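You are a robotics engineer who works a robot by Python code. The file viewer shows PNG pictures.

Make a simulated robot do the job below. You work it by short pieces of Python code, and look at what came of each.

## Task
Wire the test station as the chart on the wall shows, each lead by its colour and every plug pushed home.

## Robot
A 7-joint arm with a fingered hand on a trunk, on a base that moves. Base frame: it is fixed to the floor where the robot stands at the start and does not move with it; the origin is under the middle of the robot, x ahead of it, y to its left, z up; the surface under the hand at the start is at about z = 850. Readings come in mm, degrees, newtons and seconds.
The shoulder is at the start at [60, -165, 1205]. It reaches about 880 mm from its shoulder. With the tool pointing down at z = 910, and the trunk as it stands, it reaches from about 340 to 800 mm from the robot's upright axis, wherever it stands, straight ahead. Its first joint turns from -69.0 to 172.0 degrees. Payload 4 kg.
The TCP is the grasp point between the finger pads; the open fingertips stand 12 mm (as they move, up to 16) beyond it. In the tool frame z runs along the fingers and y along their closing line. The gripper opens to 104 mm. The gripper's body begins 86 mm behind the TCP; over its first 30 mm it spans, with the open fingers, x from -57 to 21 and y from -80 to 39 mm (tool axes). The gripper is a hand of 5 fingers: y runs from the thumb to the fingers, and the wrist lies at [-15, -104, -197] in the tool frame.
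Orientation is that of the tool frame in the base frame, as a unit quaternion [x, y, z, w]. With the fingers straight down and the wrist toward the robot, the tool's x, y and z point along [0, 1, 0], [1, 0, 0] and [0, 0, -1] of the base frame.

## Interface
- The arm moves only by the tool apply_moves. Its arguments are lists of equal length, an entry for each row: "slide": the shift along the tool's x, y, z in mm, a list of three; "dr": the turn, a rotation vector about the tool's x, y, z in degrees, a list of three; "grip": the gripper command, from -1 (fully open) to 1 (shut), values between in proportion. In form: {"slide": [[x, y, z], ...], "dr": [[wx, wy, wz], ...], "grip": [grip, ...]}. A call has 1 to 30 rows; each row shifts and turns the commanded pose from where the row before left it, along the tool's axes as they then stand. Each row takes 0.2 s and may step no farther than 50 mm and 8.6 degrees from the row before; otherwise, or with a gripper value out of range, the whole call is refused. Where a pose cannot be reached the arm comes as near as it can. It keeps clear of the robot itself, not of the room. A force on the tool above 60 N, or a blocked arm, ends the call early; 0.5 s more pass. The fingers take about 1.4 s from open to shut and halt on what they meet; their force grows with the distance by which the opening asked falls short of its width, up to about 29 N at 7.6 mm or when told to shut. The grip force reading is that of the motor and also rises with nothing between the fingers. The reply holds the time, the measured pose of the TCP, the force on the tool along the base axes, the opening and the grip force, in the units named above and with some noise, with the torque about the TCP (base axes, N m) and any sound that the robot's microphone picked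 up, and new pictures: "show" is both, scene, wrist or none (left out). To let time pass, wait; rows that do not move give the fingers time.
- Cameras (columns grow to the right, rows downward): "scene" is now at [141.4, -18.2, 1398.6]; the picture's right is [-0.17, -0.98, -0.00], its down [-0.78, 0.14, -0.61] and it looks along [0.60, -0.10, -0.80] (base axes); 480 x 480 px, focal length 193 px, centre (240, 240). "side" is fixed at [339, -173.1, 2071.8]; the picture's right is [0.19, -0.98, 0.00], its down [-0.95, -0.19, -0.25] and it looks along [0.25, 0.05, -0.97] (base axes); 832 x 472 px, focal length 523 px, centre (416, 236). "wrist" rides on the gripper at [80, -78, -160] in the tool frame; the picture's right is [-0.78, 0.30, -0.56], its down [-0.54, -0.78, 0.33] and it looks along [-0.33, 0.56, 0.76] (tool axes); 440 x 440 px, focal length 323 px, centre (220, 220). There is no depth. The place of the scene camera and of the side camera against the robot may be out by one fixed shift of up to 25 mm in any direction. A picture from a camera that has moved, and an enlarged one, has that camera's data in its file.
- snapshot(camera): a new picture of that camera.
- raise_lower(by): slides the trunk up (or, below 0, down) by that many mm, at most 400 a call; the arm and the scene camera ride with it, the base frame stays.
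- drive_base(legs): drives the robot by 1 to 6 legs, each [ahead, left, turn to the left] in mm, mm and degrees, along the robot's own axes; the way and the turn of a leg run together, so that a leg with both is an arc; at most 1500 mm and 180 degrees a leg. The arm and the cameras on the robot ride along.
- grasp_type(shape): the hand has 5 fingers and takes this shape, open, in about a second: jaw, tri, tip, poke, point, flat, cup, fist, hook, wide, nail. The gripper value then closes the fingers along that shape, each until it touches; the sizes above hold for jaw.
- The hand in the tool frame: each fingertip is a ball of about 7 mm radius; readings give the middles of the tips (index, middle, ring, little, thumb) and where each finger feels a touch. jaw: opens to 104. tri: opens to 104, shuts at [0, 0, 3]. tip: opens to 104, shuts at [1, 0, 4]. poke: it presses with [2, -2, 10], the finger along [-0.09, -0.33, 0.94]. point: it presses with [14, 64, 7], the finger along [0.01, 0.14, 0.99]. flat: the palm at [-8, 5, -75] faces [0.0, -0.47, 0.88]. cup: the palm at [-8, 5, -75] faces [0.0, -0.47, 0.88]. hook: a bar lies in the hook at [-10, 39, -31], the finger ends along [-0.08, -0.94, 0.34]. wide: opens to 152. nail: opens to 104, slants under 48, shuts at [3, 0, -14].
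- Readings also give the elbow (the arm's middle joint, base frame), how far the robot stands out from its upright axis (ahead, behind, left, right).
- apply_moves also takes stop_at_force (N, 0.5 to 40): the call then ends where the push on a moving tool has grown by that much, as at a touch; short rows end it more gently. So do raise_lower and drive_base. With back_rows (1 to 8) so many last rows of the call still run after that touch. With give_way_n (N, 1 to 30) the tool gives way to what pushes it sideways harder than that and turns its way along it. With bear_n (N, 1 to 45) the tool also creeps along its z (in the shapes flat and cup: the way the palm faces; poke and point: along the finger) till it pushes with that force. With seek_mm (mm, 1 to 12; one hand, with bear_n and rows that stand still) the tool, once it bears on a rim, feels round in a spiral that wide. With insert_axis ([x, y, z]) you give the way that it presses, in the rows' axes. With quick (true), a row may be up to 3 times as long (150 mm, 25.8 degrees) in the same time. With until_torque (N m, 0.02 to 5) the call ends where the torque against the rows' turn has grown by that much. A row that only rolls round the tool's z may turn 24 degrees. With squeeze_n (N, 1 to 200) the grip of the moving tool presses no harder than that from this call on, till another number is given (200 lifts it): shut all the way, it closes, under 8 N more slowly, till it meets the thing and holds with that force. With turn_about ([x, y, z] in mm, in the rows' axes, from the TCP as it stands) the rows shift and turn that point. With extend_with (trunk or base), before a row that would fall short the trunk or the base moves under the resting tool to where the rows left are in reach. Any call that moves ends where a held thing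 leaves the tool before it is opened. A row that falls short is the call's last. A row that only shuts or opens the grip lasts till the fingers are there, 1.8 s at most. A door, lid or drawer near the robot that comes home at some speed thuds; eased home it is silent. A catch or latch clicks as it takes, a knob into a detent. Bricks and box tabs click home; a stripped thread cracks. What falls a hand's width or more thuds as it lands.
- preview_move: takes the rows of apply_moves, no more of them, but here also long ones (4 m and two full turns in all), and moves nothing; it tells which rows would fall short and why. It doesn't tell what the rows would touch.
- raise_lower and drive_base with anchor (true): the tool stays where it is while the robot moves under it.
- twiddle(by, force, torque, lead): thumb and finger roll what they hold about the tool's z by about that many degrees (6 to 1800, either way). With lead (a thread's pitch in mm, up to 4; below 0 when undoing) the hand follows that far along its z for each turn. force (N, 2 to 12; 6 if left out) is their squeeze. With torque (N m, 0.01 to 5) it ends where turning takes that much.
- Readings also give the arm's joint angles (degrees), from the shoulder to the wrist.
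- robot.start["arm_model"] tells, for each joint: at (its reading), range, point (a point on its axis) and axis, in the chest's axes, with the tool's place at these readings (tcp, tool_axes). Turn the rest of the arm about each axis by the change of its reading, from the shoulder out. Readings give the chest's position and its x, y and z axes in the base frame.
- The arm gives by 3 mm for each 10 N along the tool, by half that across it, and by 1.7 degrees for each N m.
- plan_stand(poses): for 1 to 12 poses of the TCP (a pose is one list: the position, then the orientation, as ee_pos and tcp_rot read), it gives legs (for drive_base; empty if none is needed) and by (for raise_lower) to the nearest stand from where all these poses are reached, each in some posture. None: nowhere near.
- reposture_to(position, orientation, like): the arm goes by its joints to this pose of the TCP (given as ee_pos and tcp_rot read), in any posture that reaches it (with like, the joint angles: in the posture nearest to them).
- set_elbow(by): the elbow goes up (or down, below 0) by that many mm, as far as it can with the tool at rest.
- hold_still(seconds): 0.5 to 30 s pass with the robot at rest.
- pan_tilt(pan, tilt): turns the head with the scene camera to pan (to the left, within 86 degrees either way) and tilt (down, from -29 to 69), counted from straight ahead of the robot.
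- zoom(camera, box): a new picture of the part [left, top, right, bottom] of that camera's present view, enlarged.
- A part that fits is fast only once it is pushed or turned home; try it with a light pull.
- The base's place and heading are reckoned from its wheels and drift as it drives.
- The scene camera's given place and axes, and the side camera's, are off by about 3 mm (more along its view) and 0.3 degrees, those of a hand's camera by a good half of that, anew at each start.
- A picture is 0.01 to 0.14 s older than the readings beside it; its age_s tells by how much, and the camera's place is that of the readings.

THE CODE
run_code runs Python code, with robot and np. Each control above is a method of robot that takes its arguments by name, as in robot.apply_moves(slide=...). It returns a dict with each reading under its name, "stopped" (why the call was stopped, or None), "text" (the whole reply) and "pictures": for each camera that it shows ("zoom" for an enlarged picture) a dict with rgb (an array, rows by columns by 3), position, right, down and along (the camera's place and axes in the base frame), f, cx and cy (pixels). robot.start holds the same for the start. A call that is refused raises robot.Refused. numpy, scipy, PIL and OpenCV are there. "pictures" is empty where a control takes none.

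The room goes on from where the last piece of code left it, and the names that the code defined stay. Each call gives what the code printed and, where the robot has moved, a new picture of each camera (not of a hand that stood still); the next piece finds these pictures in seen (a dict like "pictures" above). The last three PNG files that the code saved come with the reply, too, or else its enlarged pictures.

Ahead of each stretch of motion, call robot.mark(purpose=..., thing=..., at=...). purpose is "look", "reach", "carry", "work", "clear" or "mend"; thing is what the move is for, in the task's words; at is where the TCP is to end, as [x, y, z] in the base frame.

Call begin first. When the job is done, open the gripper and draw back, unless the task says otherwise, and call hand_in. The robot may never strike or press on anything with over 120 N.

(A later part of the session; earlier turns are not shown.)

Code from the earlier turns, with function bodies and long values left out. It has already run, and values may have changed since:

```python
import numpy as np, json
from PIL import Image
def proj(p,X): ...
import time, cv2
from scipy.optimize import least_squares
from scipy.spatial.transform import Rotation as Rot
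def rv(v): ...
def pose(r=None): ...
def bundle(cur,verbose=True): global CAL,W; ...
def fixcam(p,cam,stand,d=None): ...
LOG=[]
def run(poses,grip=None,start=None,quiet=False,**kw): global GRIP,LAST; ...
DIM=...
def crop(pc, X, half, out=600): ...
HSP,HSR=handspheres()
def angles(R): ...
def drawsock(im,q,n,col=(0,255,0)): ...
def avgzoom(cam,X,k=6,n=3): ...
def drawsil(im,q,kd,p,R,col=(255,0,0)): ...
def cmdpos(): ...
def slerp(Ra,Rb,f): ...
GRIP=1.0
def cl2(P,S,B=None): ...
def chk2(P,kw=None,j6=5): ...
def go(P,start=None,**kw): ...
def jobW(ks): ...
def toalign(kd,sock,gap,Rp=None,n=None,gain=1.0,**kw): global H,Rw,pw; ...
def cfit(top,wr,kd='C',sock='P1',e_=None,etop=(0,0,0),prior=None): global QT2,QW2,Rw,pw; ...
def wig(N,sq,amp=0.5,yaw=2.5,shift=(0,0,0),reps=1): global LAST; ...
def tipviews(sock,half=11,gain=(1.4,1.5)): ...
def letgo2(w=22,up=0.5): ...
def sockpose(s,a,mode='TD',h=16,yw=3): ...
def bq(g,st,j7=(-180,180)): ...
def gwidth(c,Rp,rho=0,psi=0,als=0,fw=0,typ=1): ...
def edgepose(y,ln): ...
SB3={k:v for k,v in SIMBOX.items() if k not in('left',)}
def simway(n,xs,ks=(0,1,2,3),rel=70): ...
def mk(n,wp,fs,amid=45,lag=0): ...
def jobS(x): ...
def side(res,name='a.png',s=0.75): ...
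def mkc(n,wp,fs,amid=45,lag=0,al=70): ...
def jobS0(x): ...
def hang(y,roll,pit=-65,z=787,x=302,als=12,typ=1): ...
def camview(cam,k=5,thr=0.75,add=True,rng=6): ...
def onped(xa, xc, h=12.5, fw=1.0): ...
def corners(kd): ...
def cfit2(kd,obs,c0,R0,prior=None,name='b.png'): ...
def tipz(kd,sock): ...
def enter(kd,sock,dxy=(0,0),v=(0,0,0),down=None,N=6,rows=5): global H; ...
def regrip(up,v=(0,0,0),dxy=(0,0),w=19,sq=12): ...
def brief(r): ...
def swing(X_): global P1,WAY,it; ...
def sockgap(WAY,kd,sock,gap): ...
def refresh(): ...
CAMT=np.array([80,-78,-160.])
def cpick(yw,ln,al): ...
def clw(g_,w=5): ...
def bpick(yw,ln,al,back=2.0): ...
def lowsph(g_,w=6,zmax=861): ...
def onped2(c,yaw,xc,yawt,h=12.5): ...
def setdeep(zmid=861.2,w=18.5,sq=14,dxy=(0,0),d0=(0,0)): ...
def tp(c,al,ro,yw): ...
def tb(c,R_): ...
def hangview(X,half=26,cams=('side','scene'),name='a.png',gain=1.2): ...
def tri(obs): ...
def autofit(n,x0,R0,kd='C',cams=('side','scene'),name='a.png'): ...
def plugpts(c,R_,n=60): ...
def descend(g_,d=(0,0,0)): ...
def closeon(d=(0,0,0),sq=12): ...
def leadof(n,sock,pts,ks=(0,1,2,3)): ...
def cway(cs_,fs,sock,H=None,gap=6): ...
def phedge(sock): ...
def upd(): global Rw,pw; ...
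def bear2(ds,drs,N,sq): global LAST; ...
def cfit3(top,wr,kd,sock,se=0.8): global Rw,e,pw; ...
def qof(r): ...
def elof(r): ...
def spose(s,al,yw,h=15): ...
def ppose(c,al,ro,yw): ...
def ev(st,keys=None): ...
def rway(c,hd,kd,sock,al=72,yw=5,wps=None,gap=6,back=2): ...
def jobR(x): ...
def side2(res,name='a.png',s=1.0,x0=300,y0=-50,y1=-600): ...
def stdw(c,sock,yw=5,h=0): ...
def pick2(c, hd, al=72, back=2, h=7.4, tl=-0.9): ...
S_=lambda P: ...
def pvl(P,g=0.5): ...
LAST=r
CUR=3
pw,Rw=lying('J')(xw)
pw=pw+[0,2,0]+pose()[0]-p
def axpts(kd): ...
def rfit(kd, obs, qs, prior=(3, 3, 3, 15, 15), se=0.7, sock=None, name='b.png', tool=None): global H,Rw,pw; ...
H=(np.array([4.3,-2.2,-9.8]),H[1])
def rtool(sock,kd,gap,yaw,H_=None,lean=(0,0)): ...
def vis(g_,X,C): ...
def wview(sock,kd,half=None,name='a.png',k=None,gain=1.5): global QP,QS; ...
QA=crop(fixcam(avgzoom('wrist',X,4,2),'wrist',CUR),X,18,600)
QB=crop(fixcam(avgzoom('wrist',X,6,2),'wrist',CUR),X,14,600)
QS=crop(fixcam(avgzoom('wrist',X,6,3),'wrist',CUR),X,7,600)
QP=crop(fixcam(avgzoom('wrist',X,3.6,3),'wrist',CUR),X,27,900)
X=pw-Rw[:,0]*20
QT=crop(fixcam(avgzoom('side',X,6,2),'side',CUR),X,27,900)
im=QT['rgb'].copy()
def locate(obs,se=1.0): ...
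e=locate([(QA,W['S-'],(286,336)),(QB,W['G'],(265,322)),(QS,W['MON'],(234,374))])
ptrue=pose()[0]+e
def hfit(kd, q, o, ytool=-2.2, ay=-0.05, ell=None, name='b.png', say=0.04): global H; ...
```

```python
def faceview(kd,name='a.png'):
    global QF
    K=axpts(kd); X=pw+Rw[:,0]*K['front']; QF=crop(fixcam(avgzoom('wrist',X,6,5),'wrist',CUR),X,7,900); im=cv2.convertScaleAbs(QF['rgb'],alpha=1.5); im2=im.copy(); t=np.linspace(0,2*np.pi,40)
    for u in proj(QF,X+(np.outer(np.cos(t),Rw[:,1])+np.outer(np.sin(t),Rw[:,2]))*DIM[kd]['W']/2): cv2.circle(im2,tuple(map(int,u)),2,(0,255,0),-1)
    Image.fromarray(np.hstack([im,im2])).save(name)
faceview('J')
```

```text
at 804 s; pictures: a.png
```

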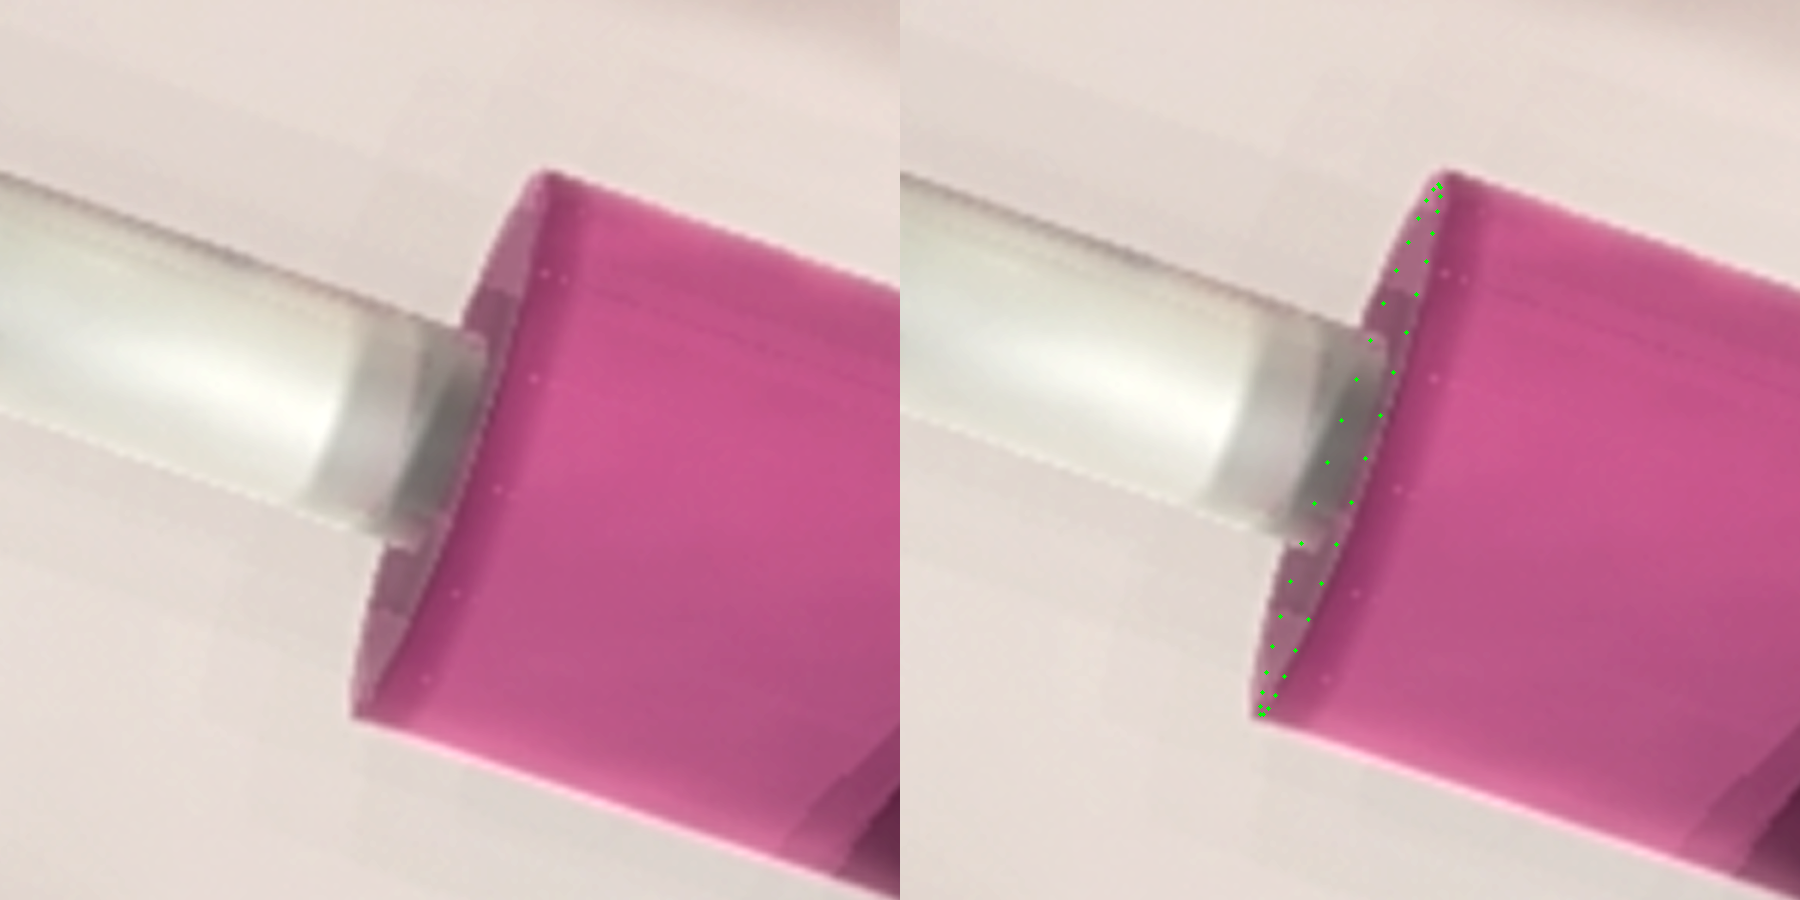

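```python
DIM['J']['W']=DIM['J']['T']=9.0
hfit('J',QP,dict(tip=(75,349),front=(303,420.5),rear=(684,548),rel=(816,596)),ytool=-2.5,ell=5.6,say=0.1)
def rmove(g_,ptrue,n=None,tail=1,**kw):
    # relative move: from the true pose 'ptrue' to g_
    R=pose()[1]; a=np.degrees(Rot.from_matrix(g_[1]@R.T).magnitude()); n=n or int(max(2,np.ceil(a/3),np.ceil(np.linalg.norm(g_[0]-ptrue)/7)))
    fs=(1-np.cos(np.linspace(0,np.pi,n+1)[1:]))/2; return run([(ptrue+(g_[0]-ptrue)*f,slerp(R,g_[1],f)) for f in list(fs)+[1]*tail],start=(ptrue,R),**kw)
g_=rtool('MON','J',3,12); print(g_[0],angles(g_[1]),cl2([rtool('MON','J',-14,12)],HSP,SB3))
rmove(g_,ptrue,stop_at_force=2); ptrue=g_[0].copy(); refresh(); upd()
def tview(sock,kd,half=12,name='a.png',gain=1.3):
    global QP,QS
    X=pw+Rw[:,0]*4; QP=crop(fixcam(avgzoom('wrist',X,3.6,2),'wrist',CUR),X,27,900); im=cv2.convertScaleAbs(QP['rgb'],alpha=gain); drawsil(im,QP,kd,pw,Rw)
    X=W[sock]-(ptrue-pose()[0]); QS=crop(fixcam(avgzoom('wrist',X,6,3),'wrist',CUR),X,half,900); im2=cv2.convertScaleAbs(QS['rgb'],alpha=gain); t=np.linspace(0,2*np.pi,24)
    for Y in X+np.c_[np.cos(t),np.sin(t),0*t]*3.0: cv2.circle(im2,tuple(map(int,proj(QS,Y))),2,(0,255,0),-1)
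    for h in np.arange(1,12): cv2.circle(im2,tuple(map(int,proj(QS,X+[0,0,h]))),2,(0,0,255),-1)
    Image.fromarray(np.hstack([im,im2])).save(name)
tview('MON','J')
```

```text
H [ 4.18 -2.6  -7.98] [ 0.95 -0.08  0.31] face angle 5.4 res [ 0.3 -0.7  0.   1.  -1.   0.4  0.5 -0.7 -0.3 -0.3 -0.1]
[ 693.2  -224.12  956.88] (np.float64(18.18568344975135), np.float64(-84.87856020935409), np.float64(13.599349986145487)) {'mon': (5.9, 0, [2, -39, -18]), 'sup': (14.8, 0, [4, -42, -50])}
t 805.9 p [692.9, -227.3, 955.7] F [0.2, -0.6, -0.3] T [0.01, 0.0, 0.03] w 3.3 ff 4.1 q [28, 56, -49, 95, -133, -1, 116] el [322, -598, 1098]
   > touch: [[2.9, 1.3, -10.6], -, -, -, [2.7, -5.3, -11.2]]
   > joints allow a turn about the tool's z of: [160.0, -210.0]
   tips [4.2, 7.0, -14.1] [1.5, -11.1, -14.3]
   err [-0.3  -3.18 -1.18] [ 0.29  0.04 -0.48]
pose moved [ 0.8  0.8 -0.7]
at 806 s; pictures: scene, wrist, side, b.png, a.png
```

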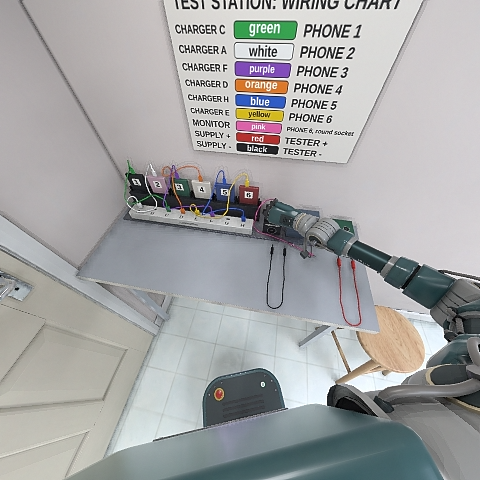

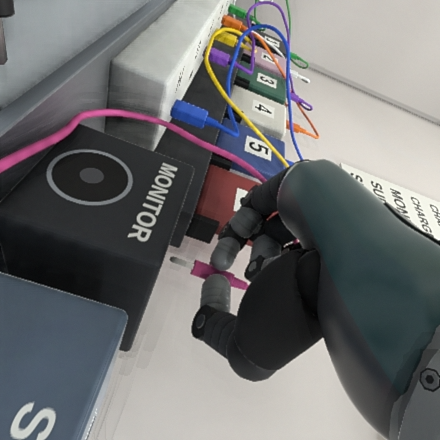

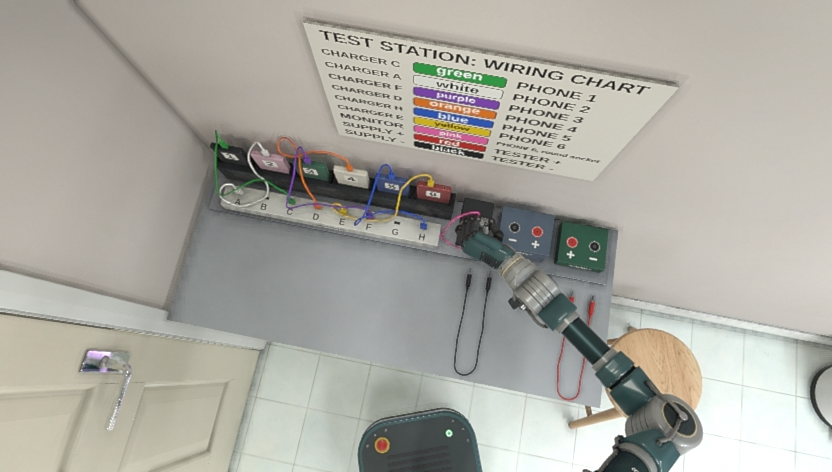

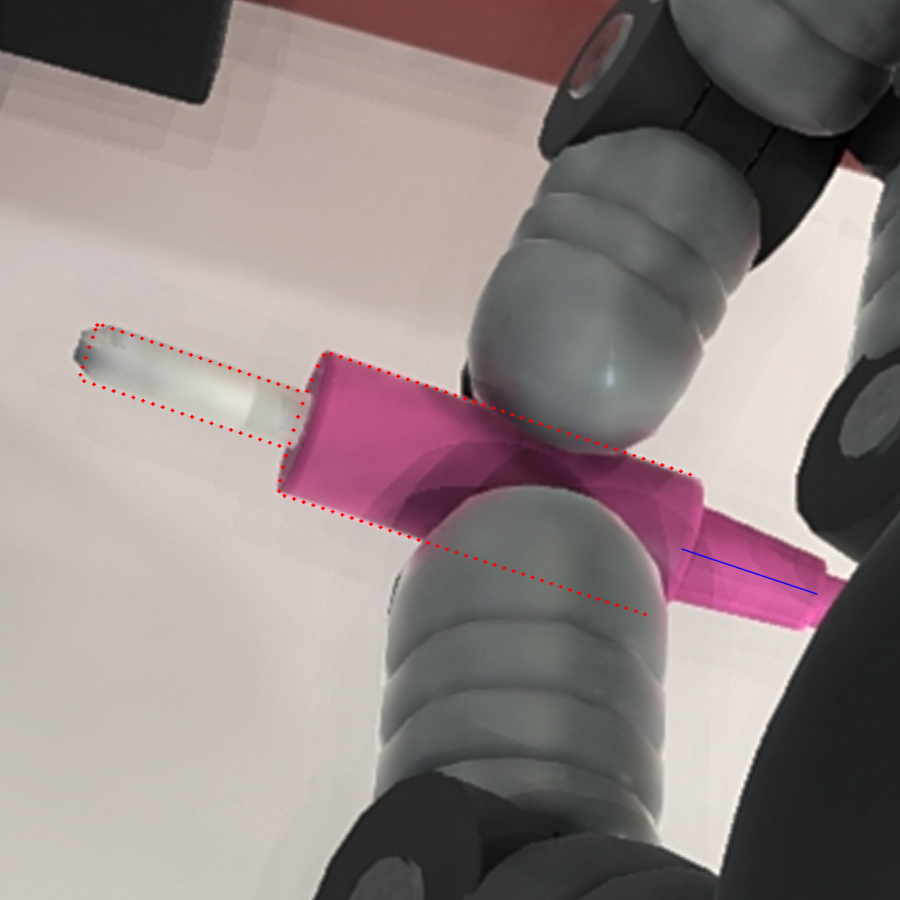

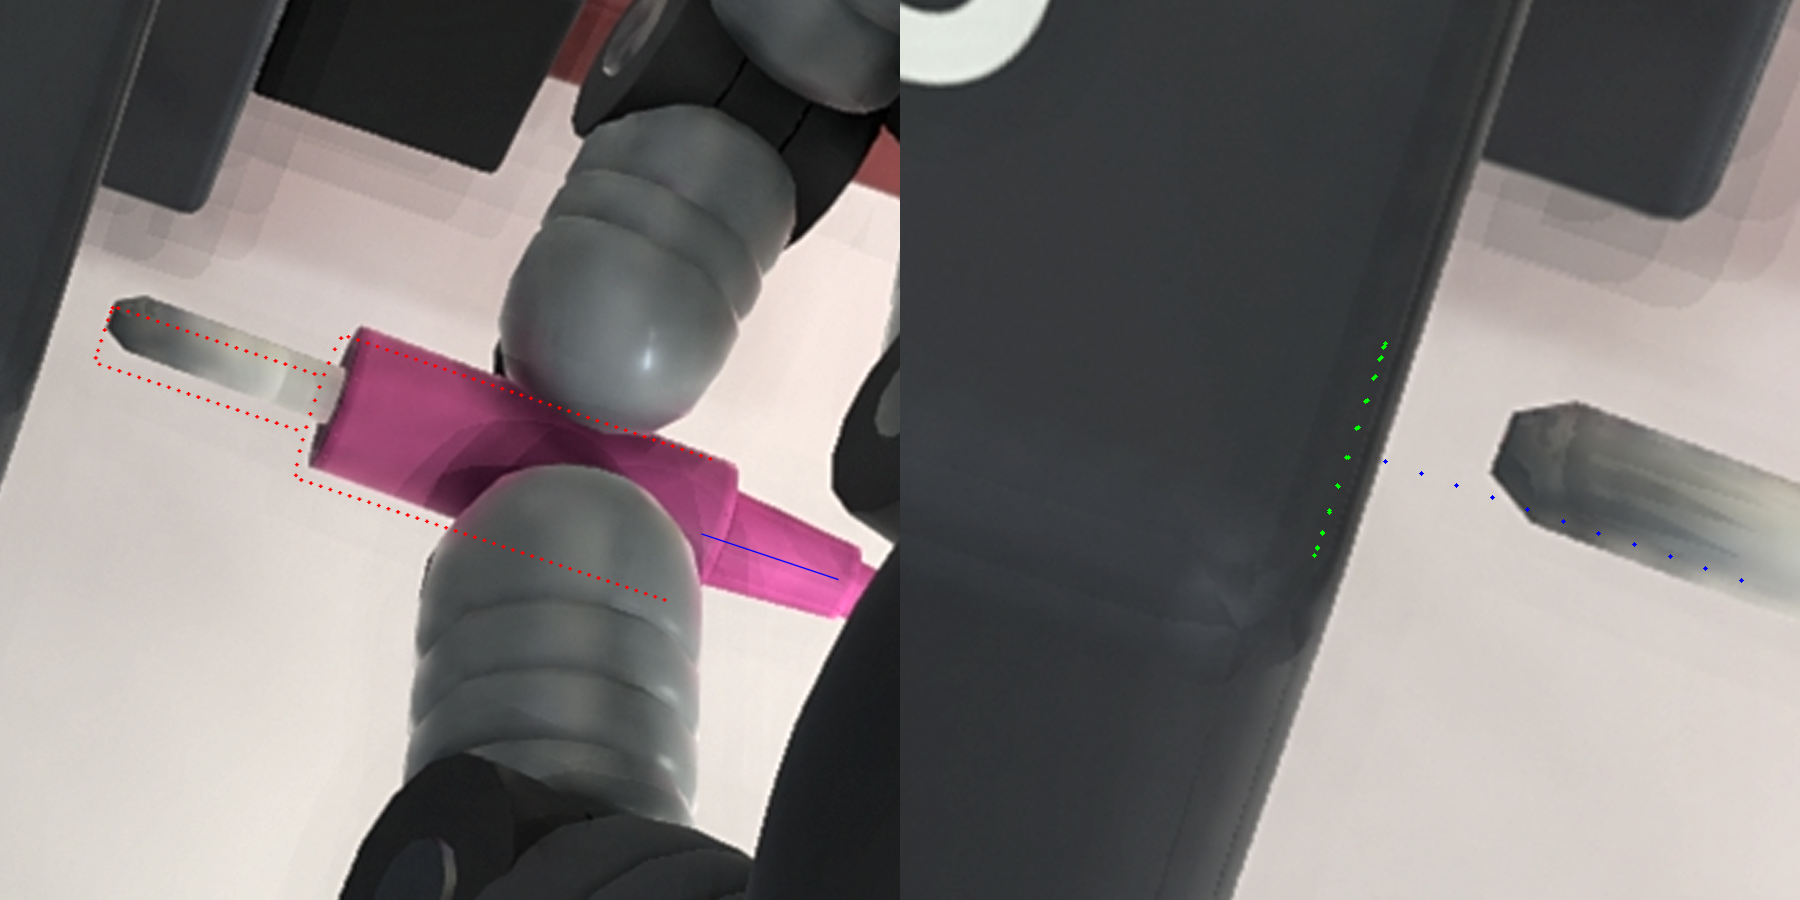

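```python
st_=robot.start; w0=st_['pictures']['wrist']; R0_=Rot.from_quat(st_['tcp_rot']).as_matrix(); CAMR=R0_.T@np.c_[w0['right'],w0['down'],w0['along']]; print(CAMR.T,R0_.T@(np.array(w0['position'])-st_['ee_pos']),CAMT)
def refresh(quiet=False):
    s=robot.snapshot(camera='wrist')['pictures']['wrist']; p,R=pose(); Rn=Rot.from_matrix(np.c_[s['right'],s['down'],s['along']]@CAMR.T); pn=np.array(s['position'])-Rn.as_matrix()@CAMT
    if not quiet: print('pose moved',(pn-p).round(1),np.degrees((Rn*Rot.from_matrix(R).inv()).as_rotvec()).round(2))
    LAST['ee_pos']=pn.tolist(); LAST['tcp_rot']=Rn.as_quat().tolist()
refresh(); z0=pose()[0][2]; print(pose()[0],cmdpos())
robot.mark(purpose='work',thing='press pink plug into the monitor',at=(pose()[0]-[0,0,17]).tolist())
p,R=pose(); run([(p-[0,0,h],R) for h in (1.5,3,4.5,6,7.5,9,10.5,12)],start=(p,R),stop_at_force=1.8); print('went',z0-pose()[0][2]); ptrue[2]-=z0-pose()[0][2]; refresh(); upd(); tview('MON','J')
```

```text
[[-0.78  0.3  -0.56]
 [-0.53 -0.78  0.33]
 [-0.33  0.56  0.76]] [  79.73  -76.83 -160.78] [  80.  -78. -160.]
pose moved [-0.1  0.   0.4] [-0.01 -0.16 -0.  ]
[ 693.6  -226.52  955.45] [ 693.5  -228.04  955.82]
t 807.3 p [693.2, -228.9, 951.8] F [-0.3, 0.1, 1.0] T [0.01, 0.0, 0.04] w 2.4 ff 5.5 q [28, 56, -50, 94, -132, -1, 116] el [324, -599, 1101]
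   > touch: [[1.5, 2.3, -10.2], -, -, -, [2.9, -6.2, -10.2]]
   > joints allow a turn about the tool's z of: [180.0, -210.0]
   > stopped in row 4: the force on the tool changed by as much as was asked; the commanded pose now lies on the row's line, as far along as the tool got
   tips [3.7, 6.4, -13.0] [2.9, -10.7, -15.3]
   err [-0.4  -2.38  8.35] [0.   0.25 0.01]
went 3.6472966060160843
pose moved [ 0.6  1.9 -0.3] [-0.1  -0.08  0.01]
at 807 s; pictures: scene, wrist, side, a.png
```

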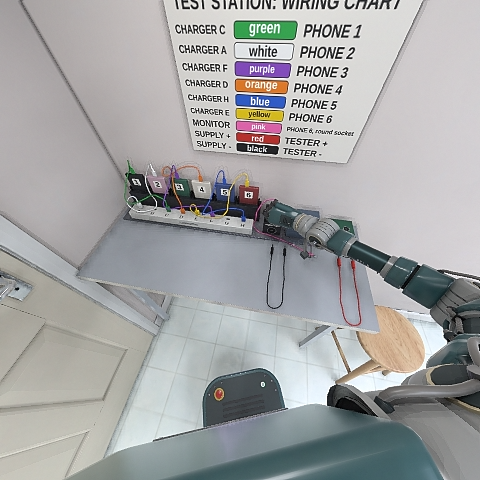

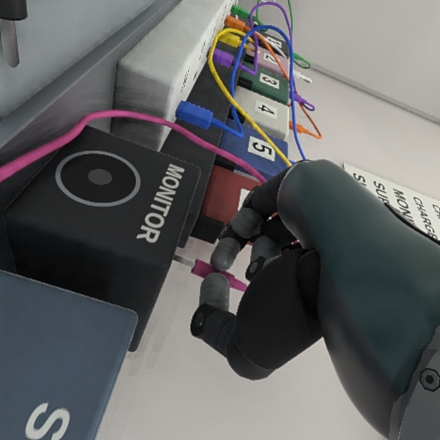

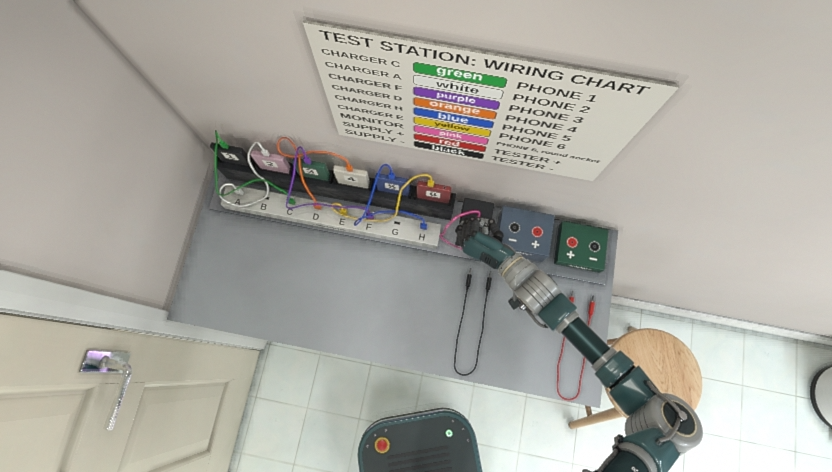

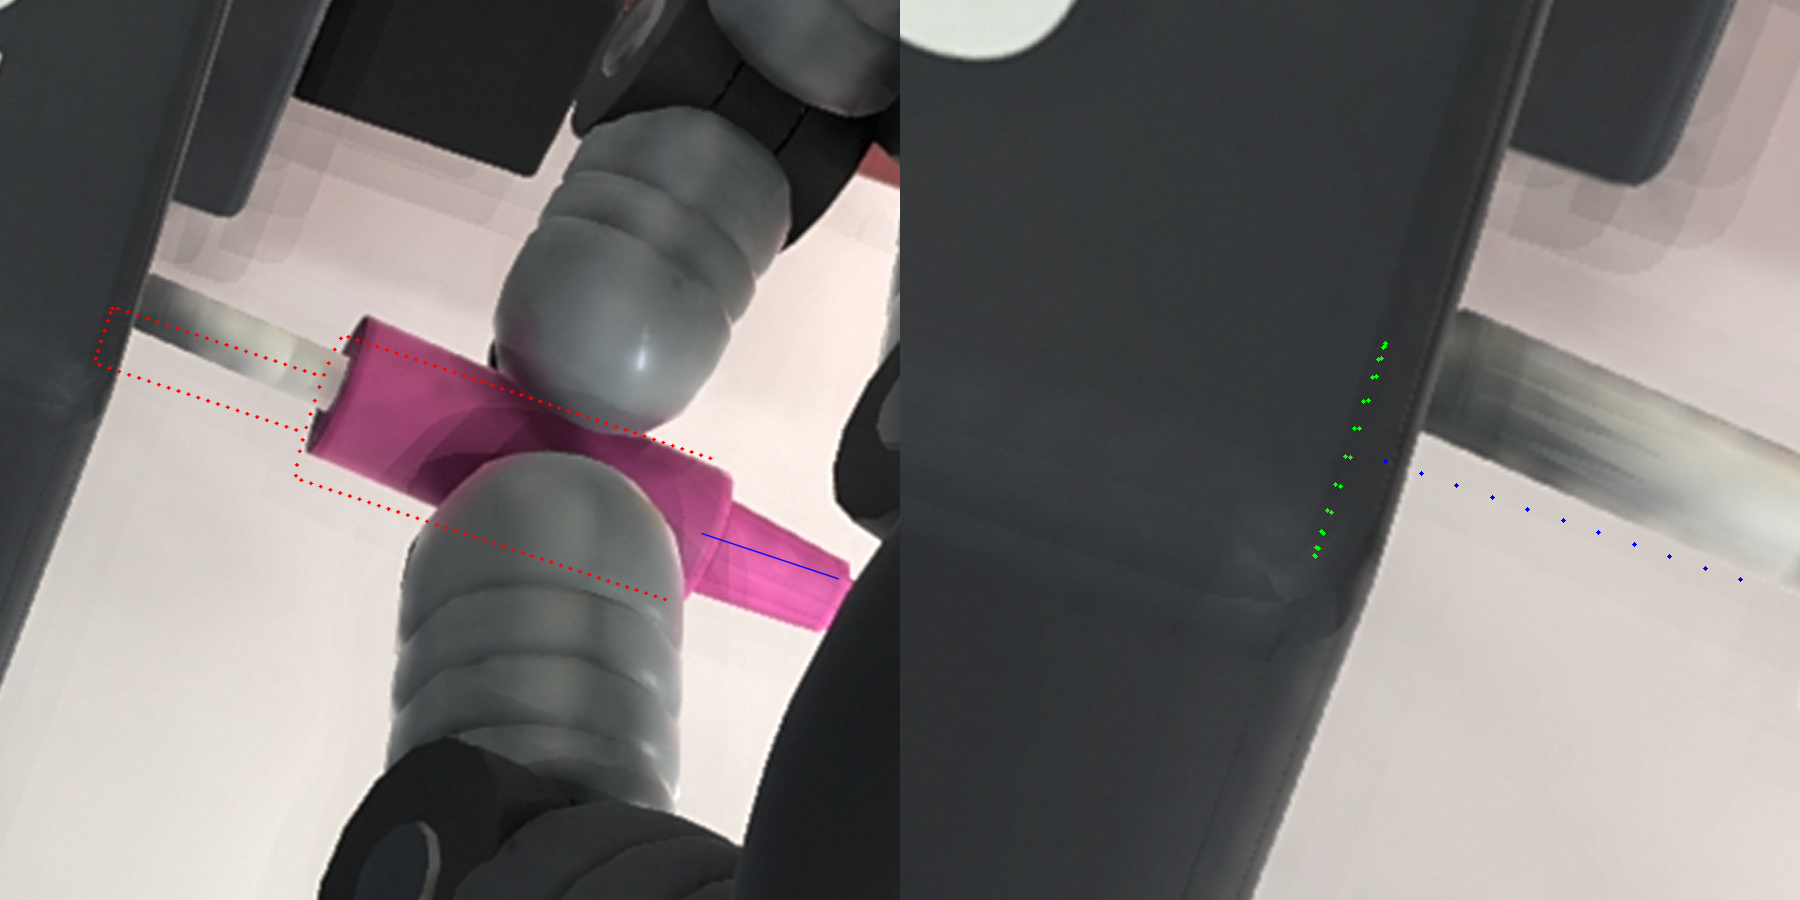

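```python
Hprev=H; hfit('J',QP,dict(front=(337,384),rear=(707,538),rel=(835,596)),ytool=-2.0,say=0.1); faceview('J')
X=pw-Rw[:,0]*15; QT=crop(fixcam(avgzoom('side',X,6,2),'side',CUR),X,27,900); im=cv2.convertScaleAbs(QT['rgb'],alpha=1.4); drawsil(im,QT,'J',pw+ptrue-pose()[0],Rw); drawsock(im,QT,'MON'); Image.fromarray(im).save('c.png')
```

```text
H [ 3.95 -2.03 -8.54] [ 0.97 -0.03  0.24] face angle 8.0 res [ 0.2 -0.1 -0.7  0.6  0.4 -0.4 -0.1  0.2]
at 807 s; pictures: b.png, a.png, c.png
```

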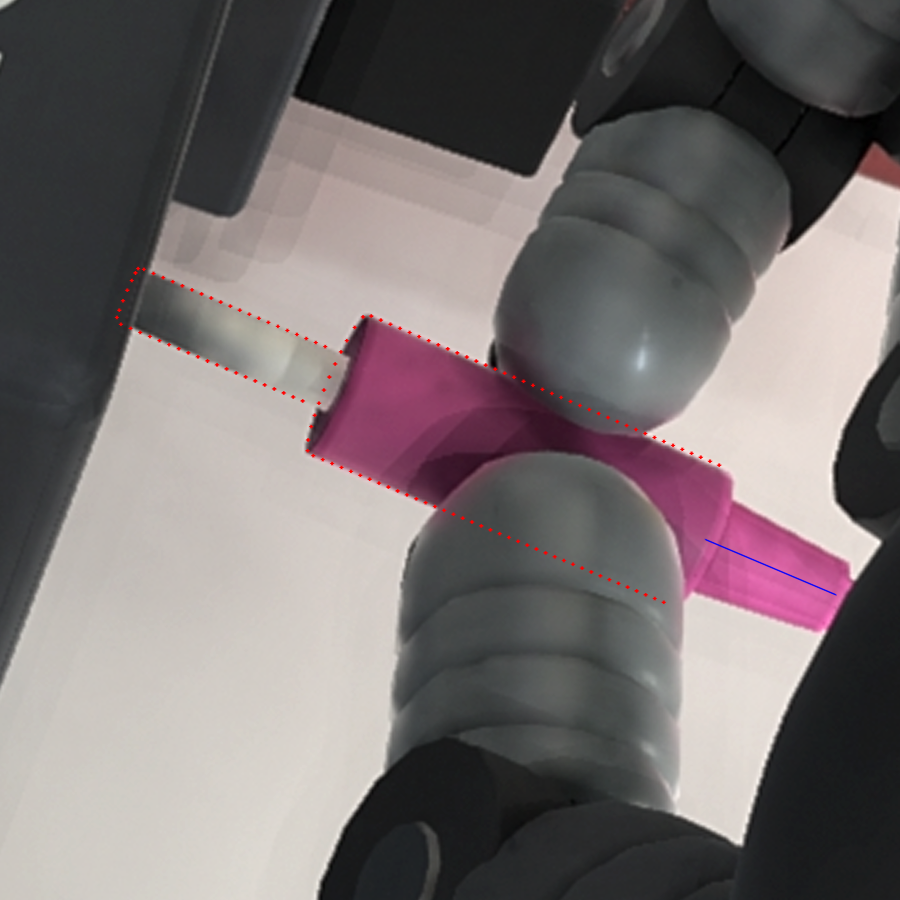

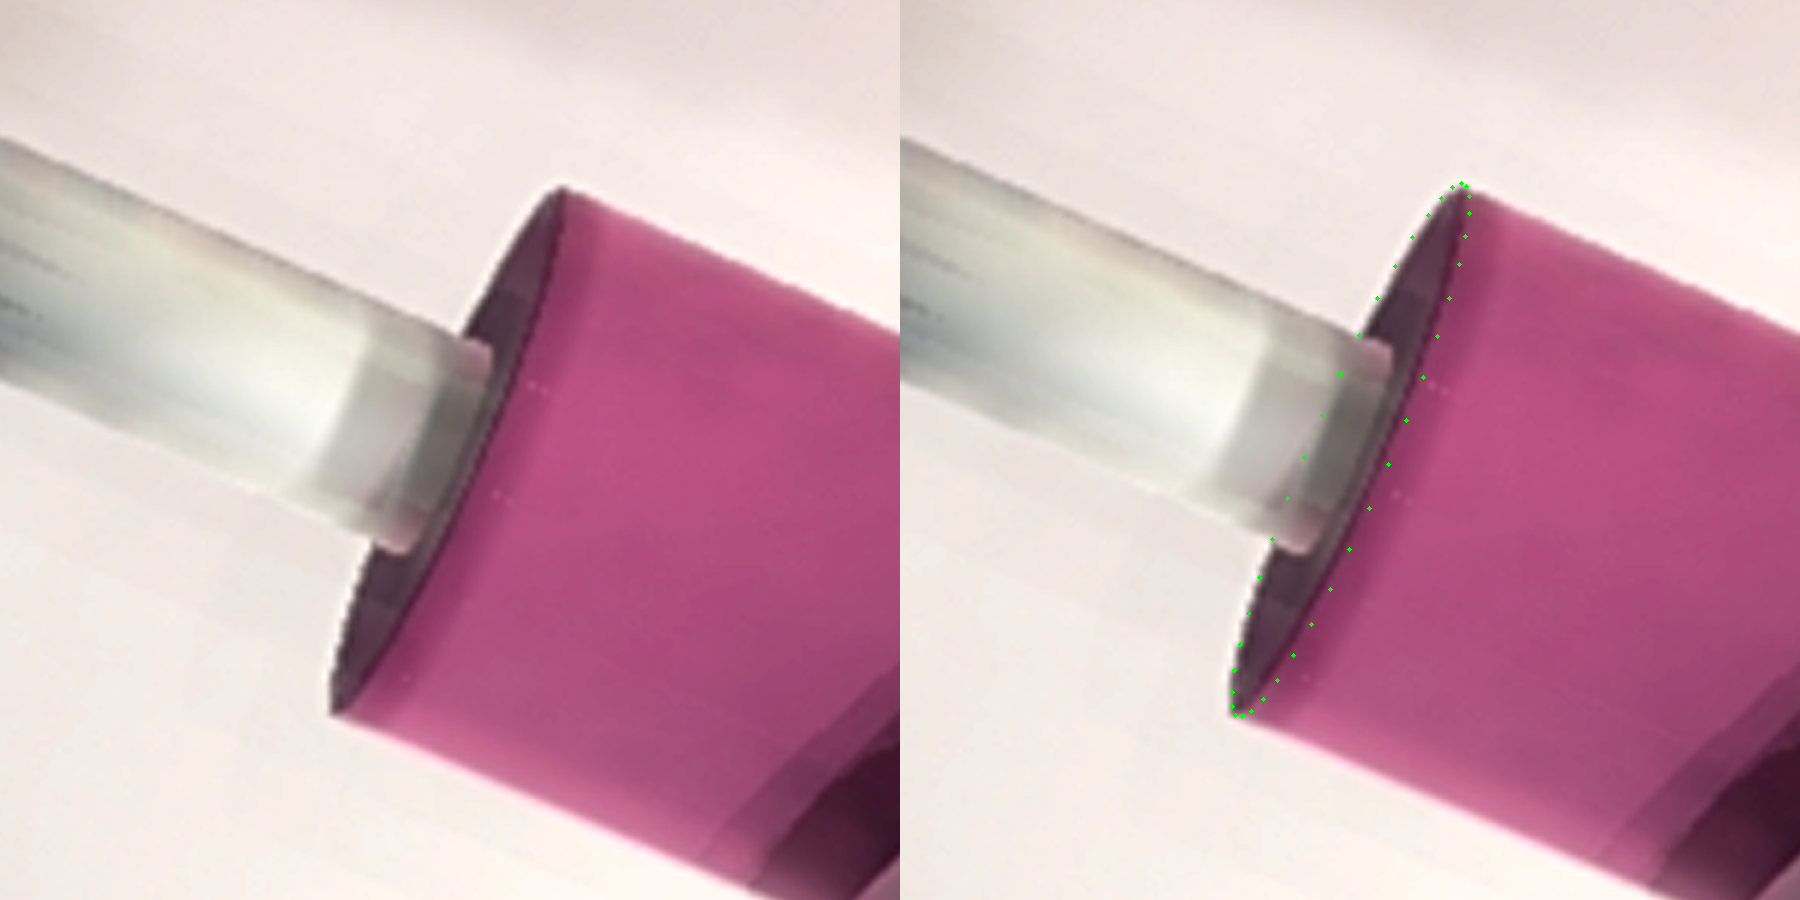

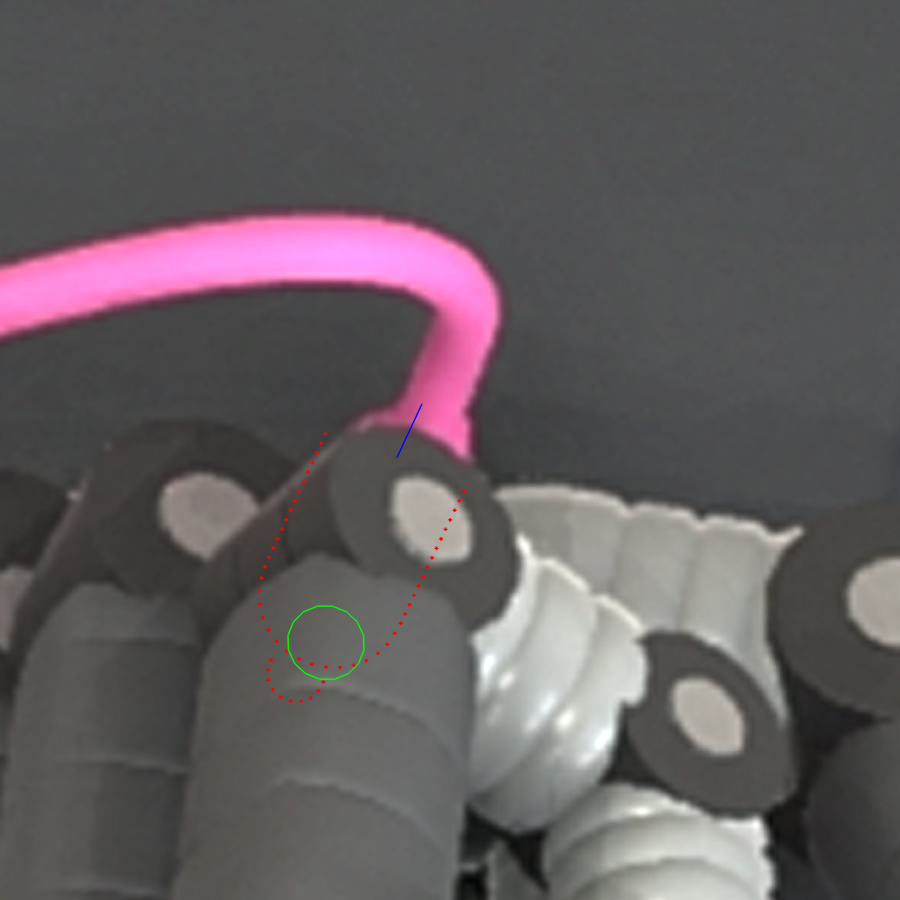

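```python
hfit('J',QP,dict(front=(337,384),rear=(707,538),rel=(835,596)),ytool=-2.0,say=0.1,ell=6.0); print('axis',Rw[:,0],np.degrees(Rw[:2,0]))
def upright(kd,N,f=1.0,rows=3,tail=3,sq=None,shift=(0,0,0),at='tip'):
    global LAST
    p,R=pose(); v=np.degrees(np.cross(Rw[:,0],[0,0,-1.]))*f/rows; tip=H[0]+H[1][:,0]*(axpts(kd)['tip'] if at=='tip' else at); kw={} if sq is None else dict(squeeze_n=sq)
    r=robot.apply_moves(slide=[(R.T@np.array(shift,float)/rows).tolist()]*rows+[[0,0,0]]*tail,dr=[(R.T@v).tolist()]*rows+[[0,0,0]]*tail,grip=[GRIP]*(rows+tail),bear_n=N,insert_axis=(R.T@[0,0,-1.0]).tolist(),turn_about=[float(x) for x in tip],**kw); LAST=r; LOG.append(r); brief(r); print('went',p[2]-pose()[0][2]); return r
upright('J',2.5); refresh(); upd(); tview('MON','J')
```

```text
H [ 3.85 -1.89 -8.24] [ 0.96 -0.02  0.26] face angle 6.7 res [-0.1 -0.2 -0.7  0.6  0.8 -0.3  0.3  0.3  0.5]
axis [-0.06  0.05 -1.  ] [-3.61  3.14]
t 809.1 p [692.0, -225.9, 952.0] F [-0.6, 0.0, 1.9] T [0.0, 0.05, -0.01] w 2.4 ff 9.0 q [24, 54, -44, 95, -136, 1, 112] el [313, -594, 1082]
   > mean force: [-0.03, 0.28, 2.51]
   > touch: [[4.3, 1.8, -9.6], -, -, -, [2.5, -6.0, -8.8]]
   > joints allow a turn about the tool's z of: [190.0, -200.0]
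   tips [3.7, 6.4, -13.0] [2.9, -10.7, -15.3]
went -0.5022337129541938
pose moved [0.3 0.2 0.6] [ 0.05 -0.05  0.01]
at 809 s; pictures: scene, wrist, side, b.png, a.png
```

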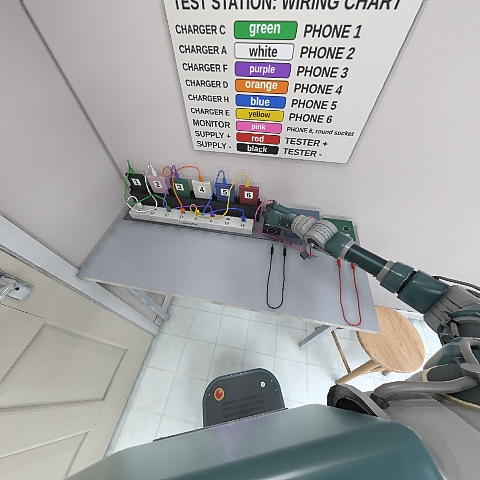

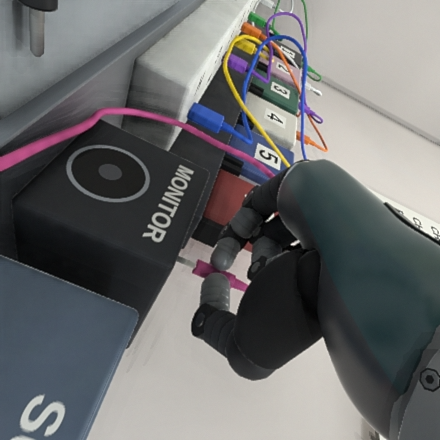

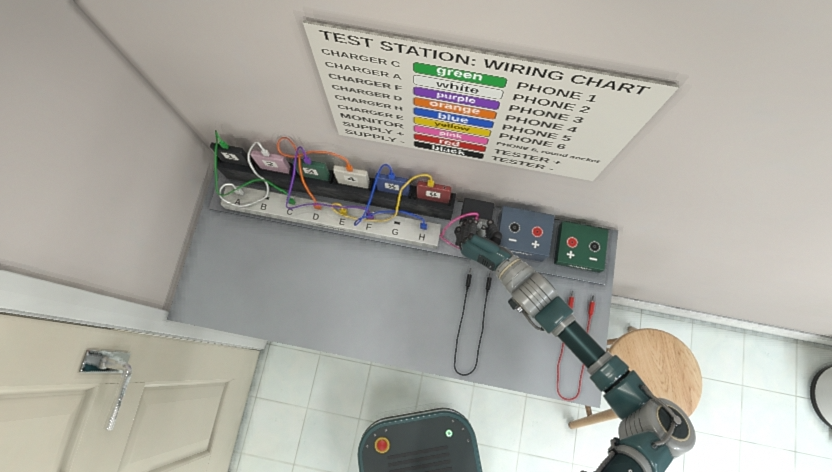

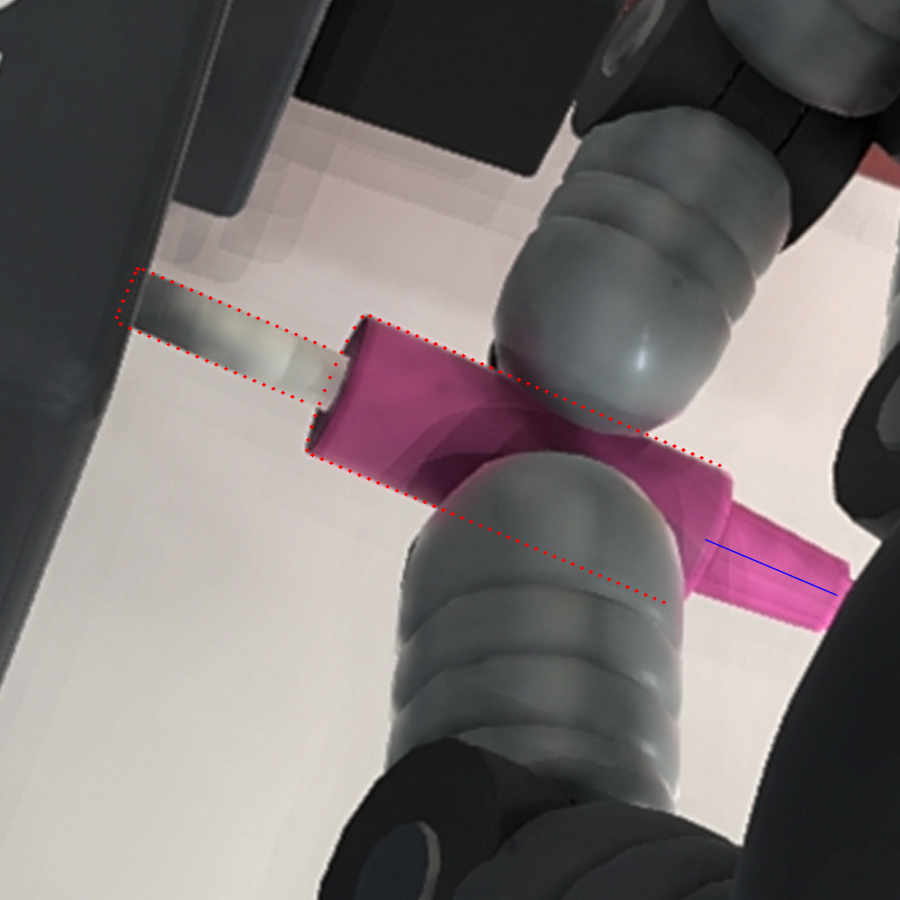

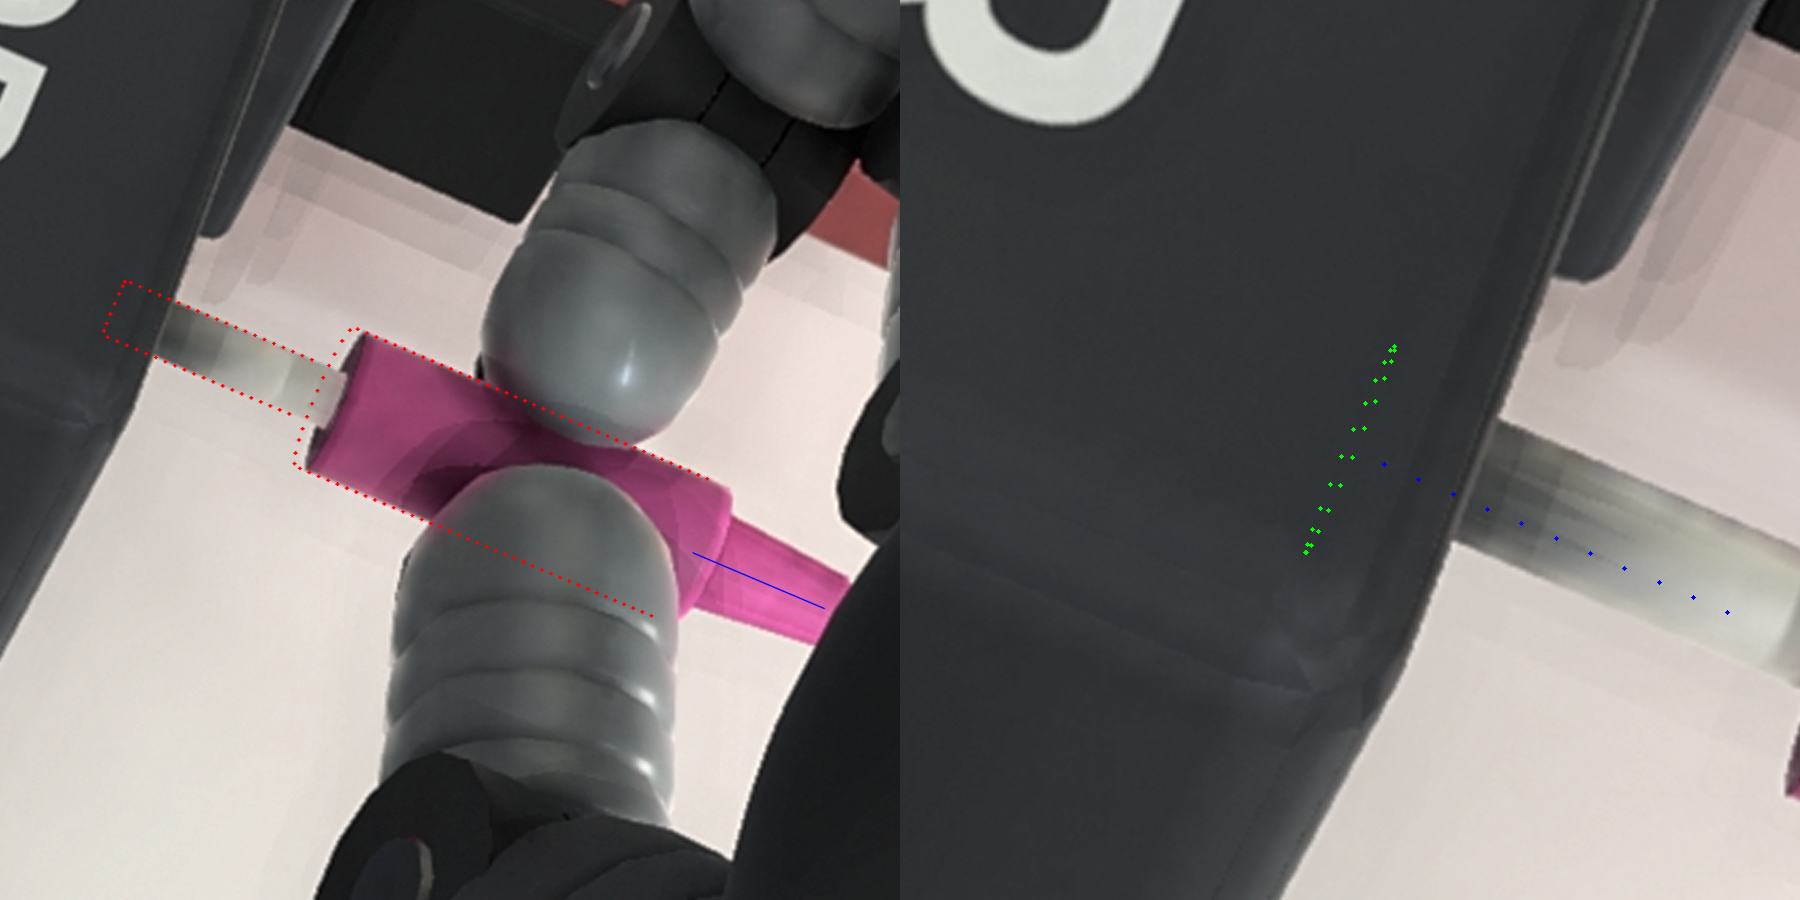

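```python
hfit('J',QP,dict(front=(336,401),rear=(703,552),rel=(832,607)),ytool=-2.1,say=0.1,ell=6.0); faceview('J','b.png'); print(np.degrees(Rw[:2,0]))
def topview(kd,sock,depth=0,half=14,name='a.png',gain=1.3):
    global QT
    K=axpts(kd); c=W[sock]-[0,0,depth]-Rw[:,0]*K['tip']; X=c+Rw[:,0]*K['rear']; QT=crop(fixcam(avgzoom('side',X,6,4),'side',CUR),X,half,900); im=cv2.convertScaleAbs(QT['rgb'],alpha=gain); im2=im.copy(); t=np.linspace(0,2*np.pi,40)
    for k,r_ in (('rear',DIM[kd]['W']/2),('rel',2.3)):
        for u in proj(QT,c+Rw[:,0]*K[k]+(np.outer(np.cos(t),Rw[:,1])+np.outer(np.sin(t),Rw[:,2]))*r_): cv2.circle(im2,tuple(map(int,u)),2,(0,255,0),-1)
    drawsock(im2,QT,sock); Image.fromarray(np.hstack([im,im2])).save(name)
topview('J','MON',0.3)
```

```text
H [ 3.3  -1.8  -8.53] [ 0.97 -0.04  0.25] face angle 8.1 res [-0.7 -0.2 -0.1  0.4  0.7  0.   0.8  0.1  1.4]
[-0.53 -1.12]
at 809 s; pictures: b.png, a.png
```

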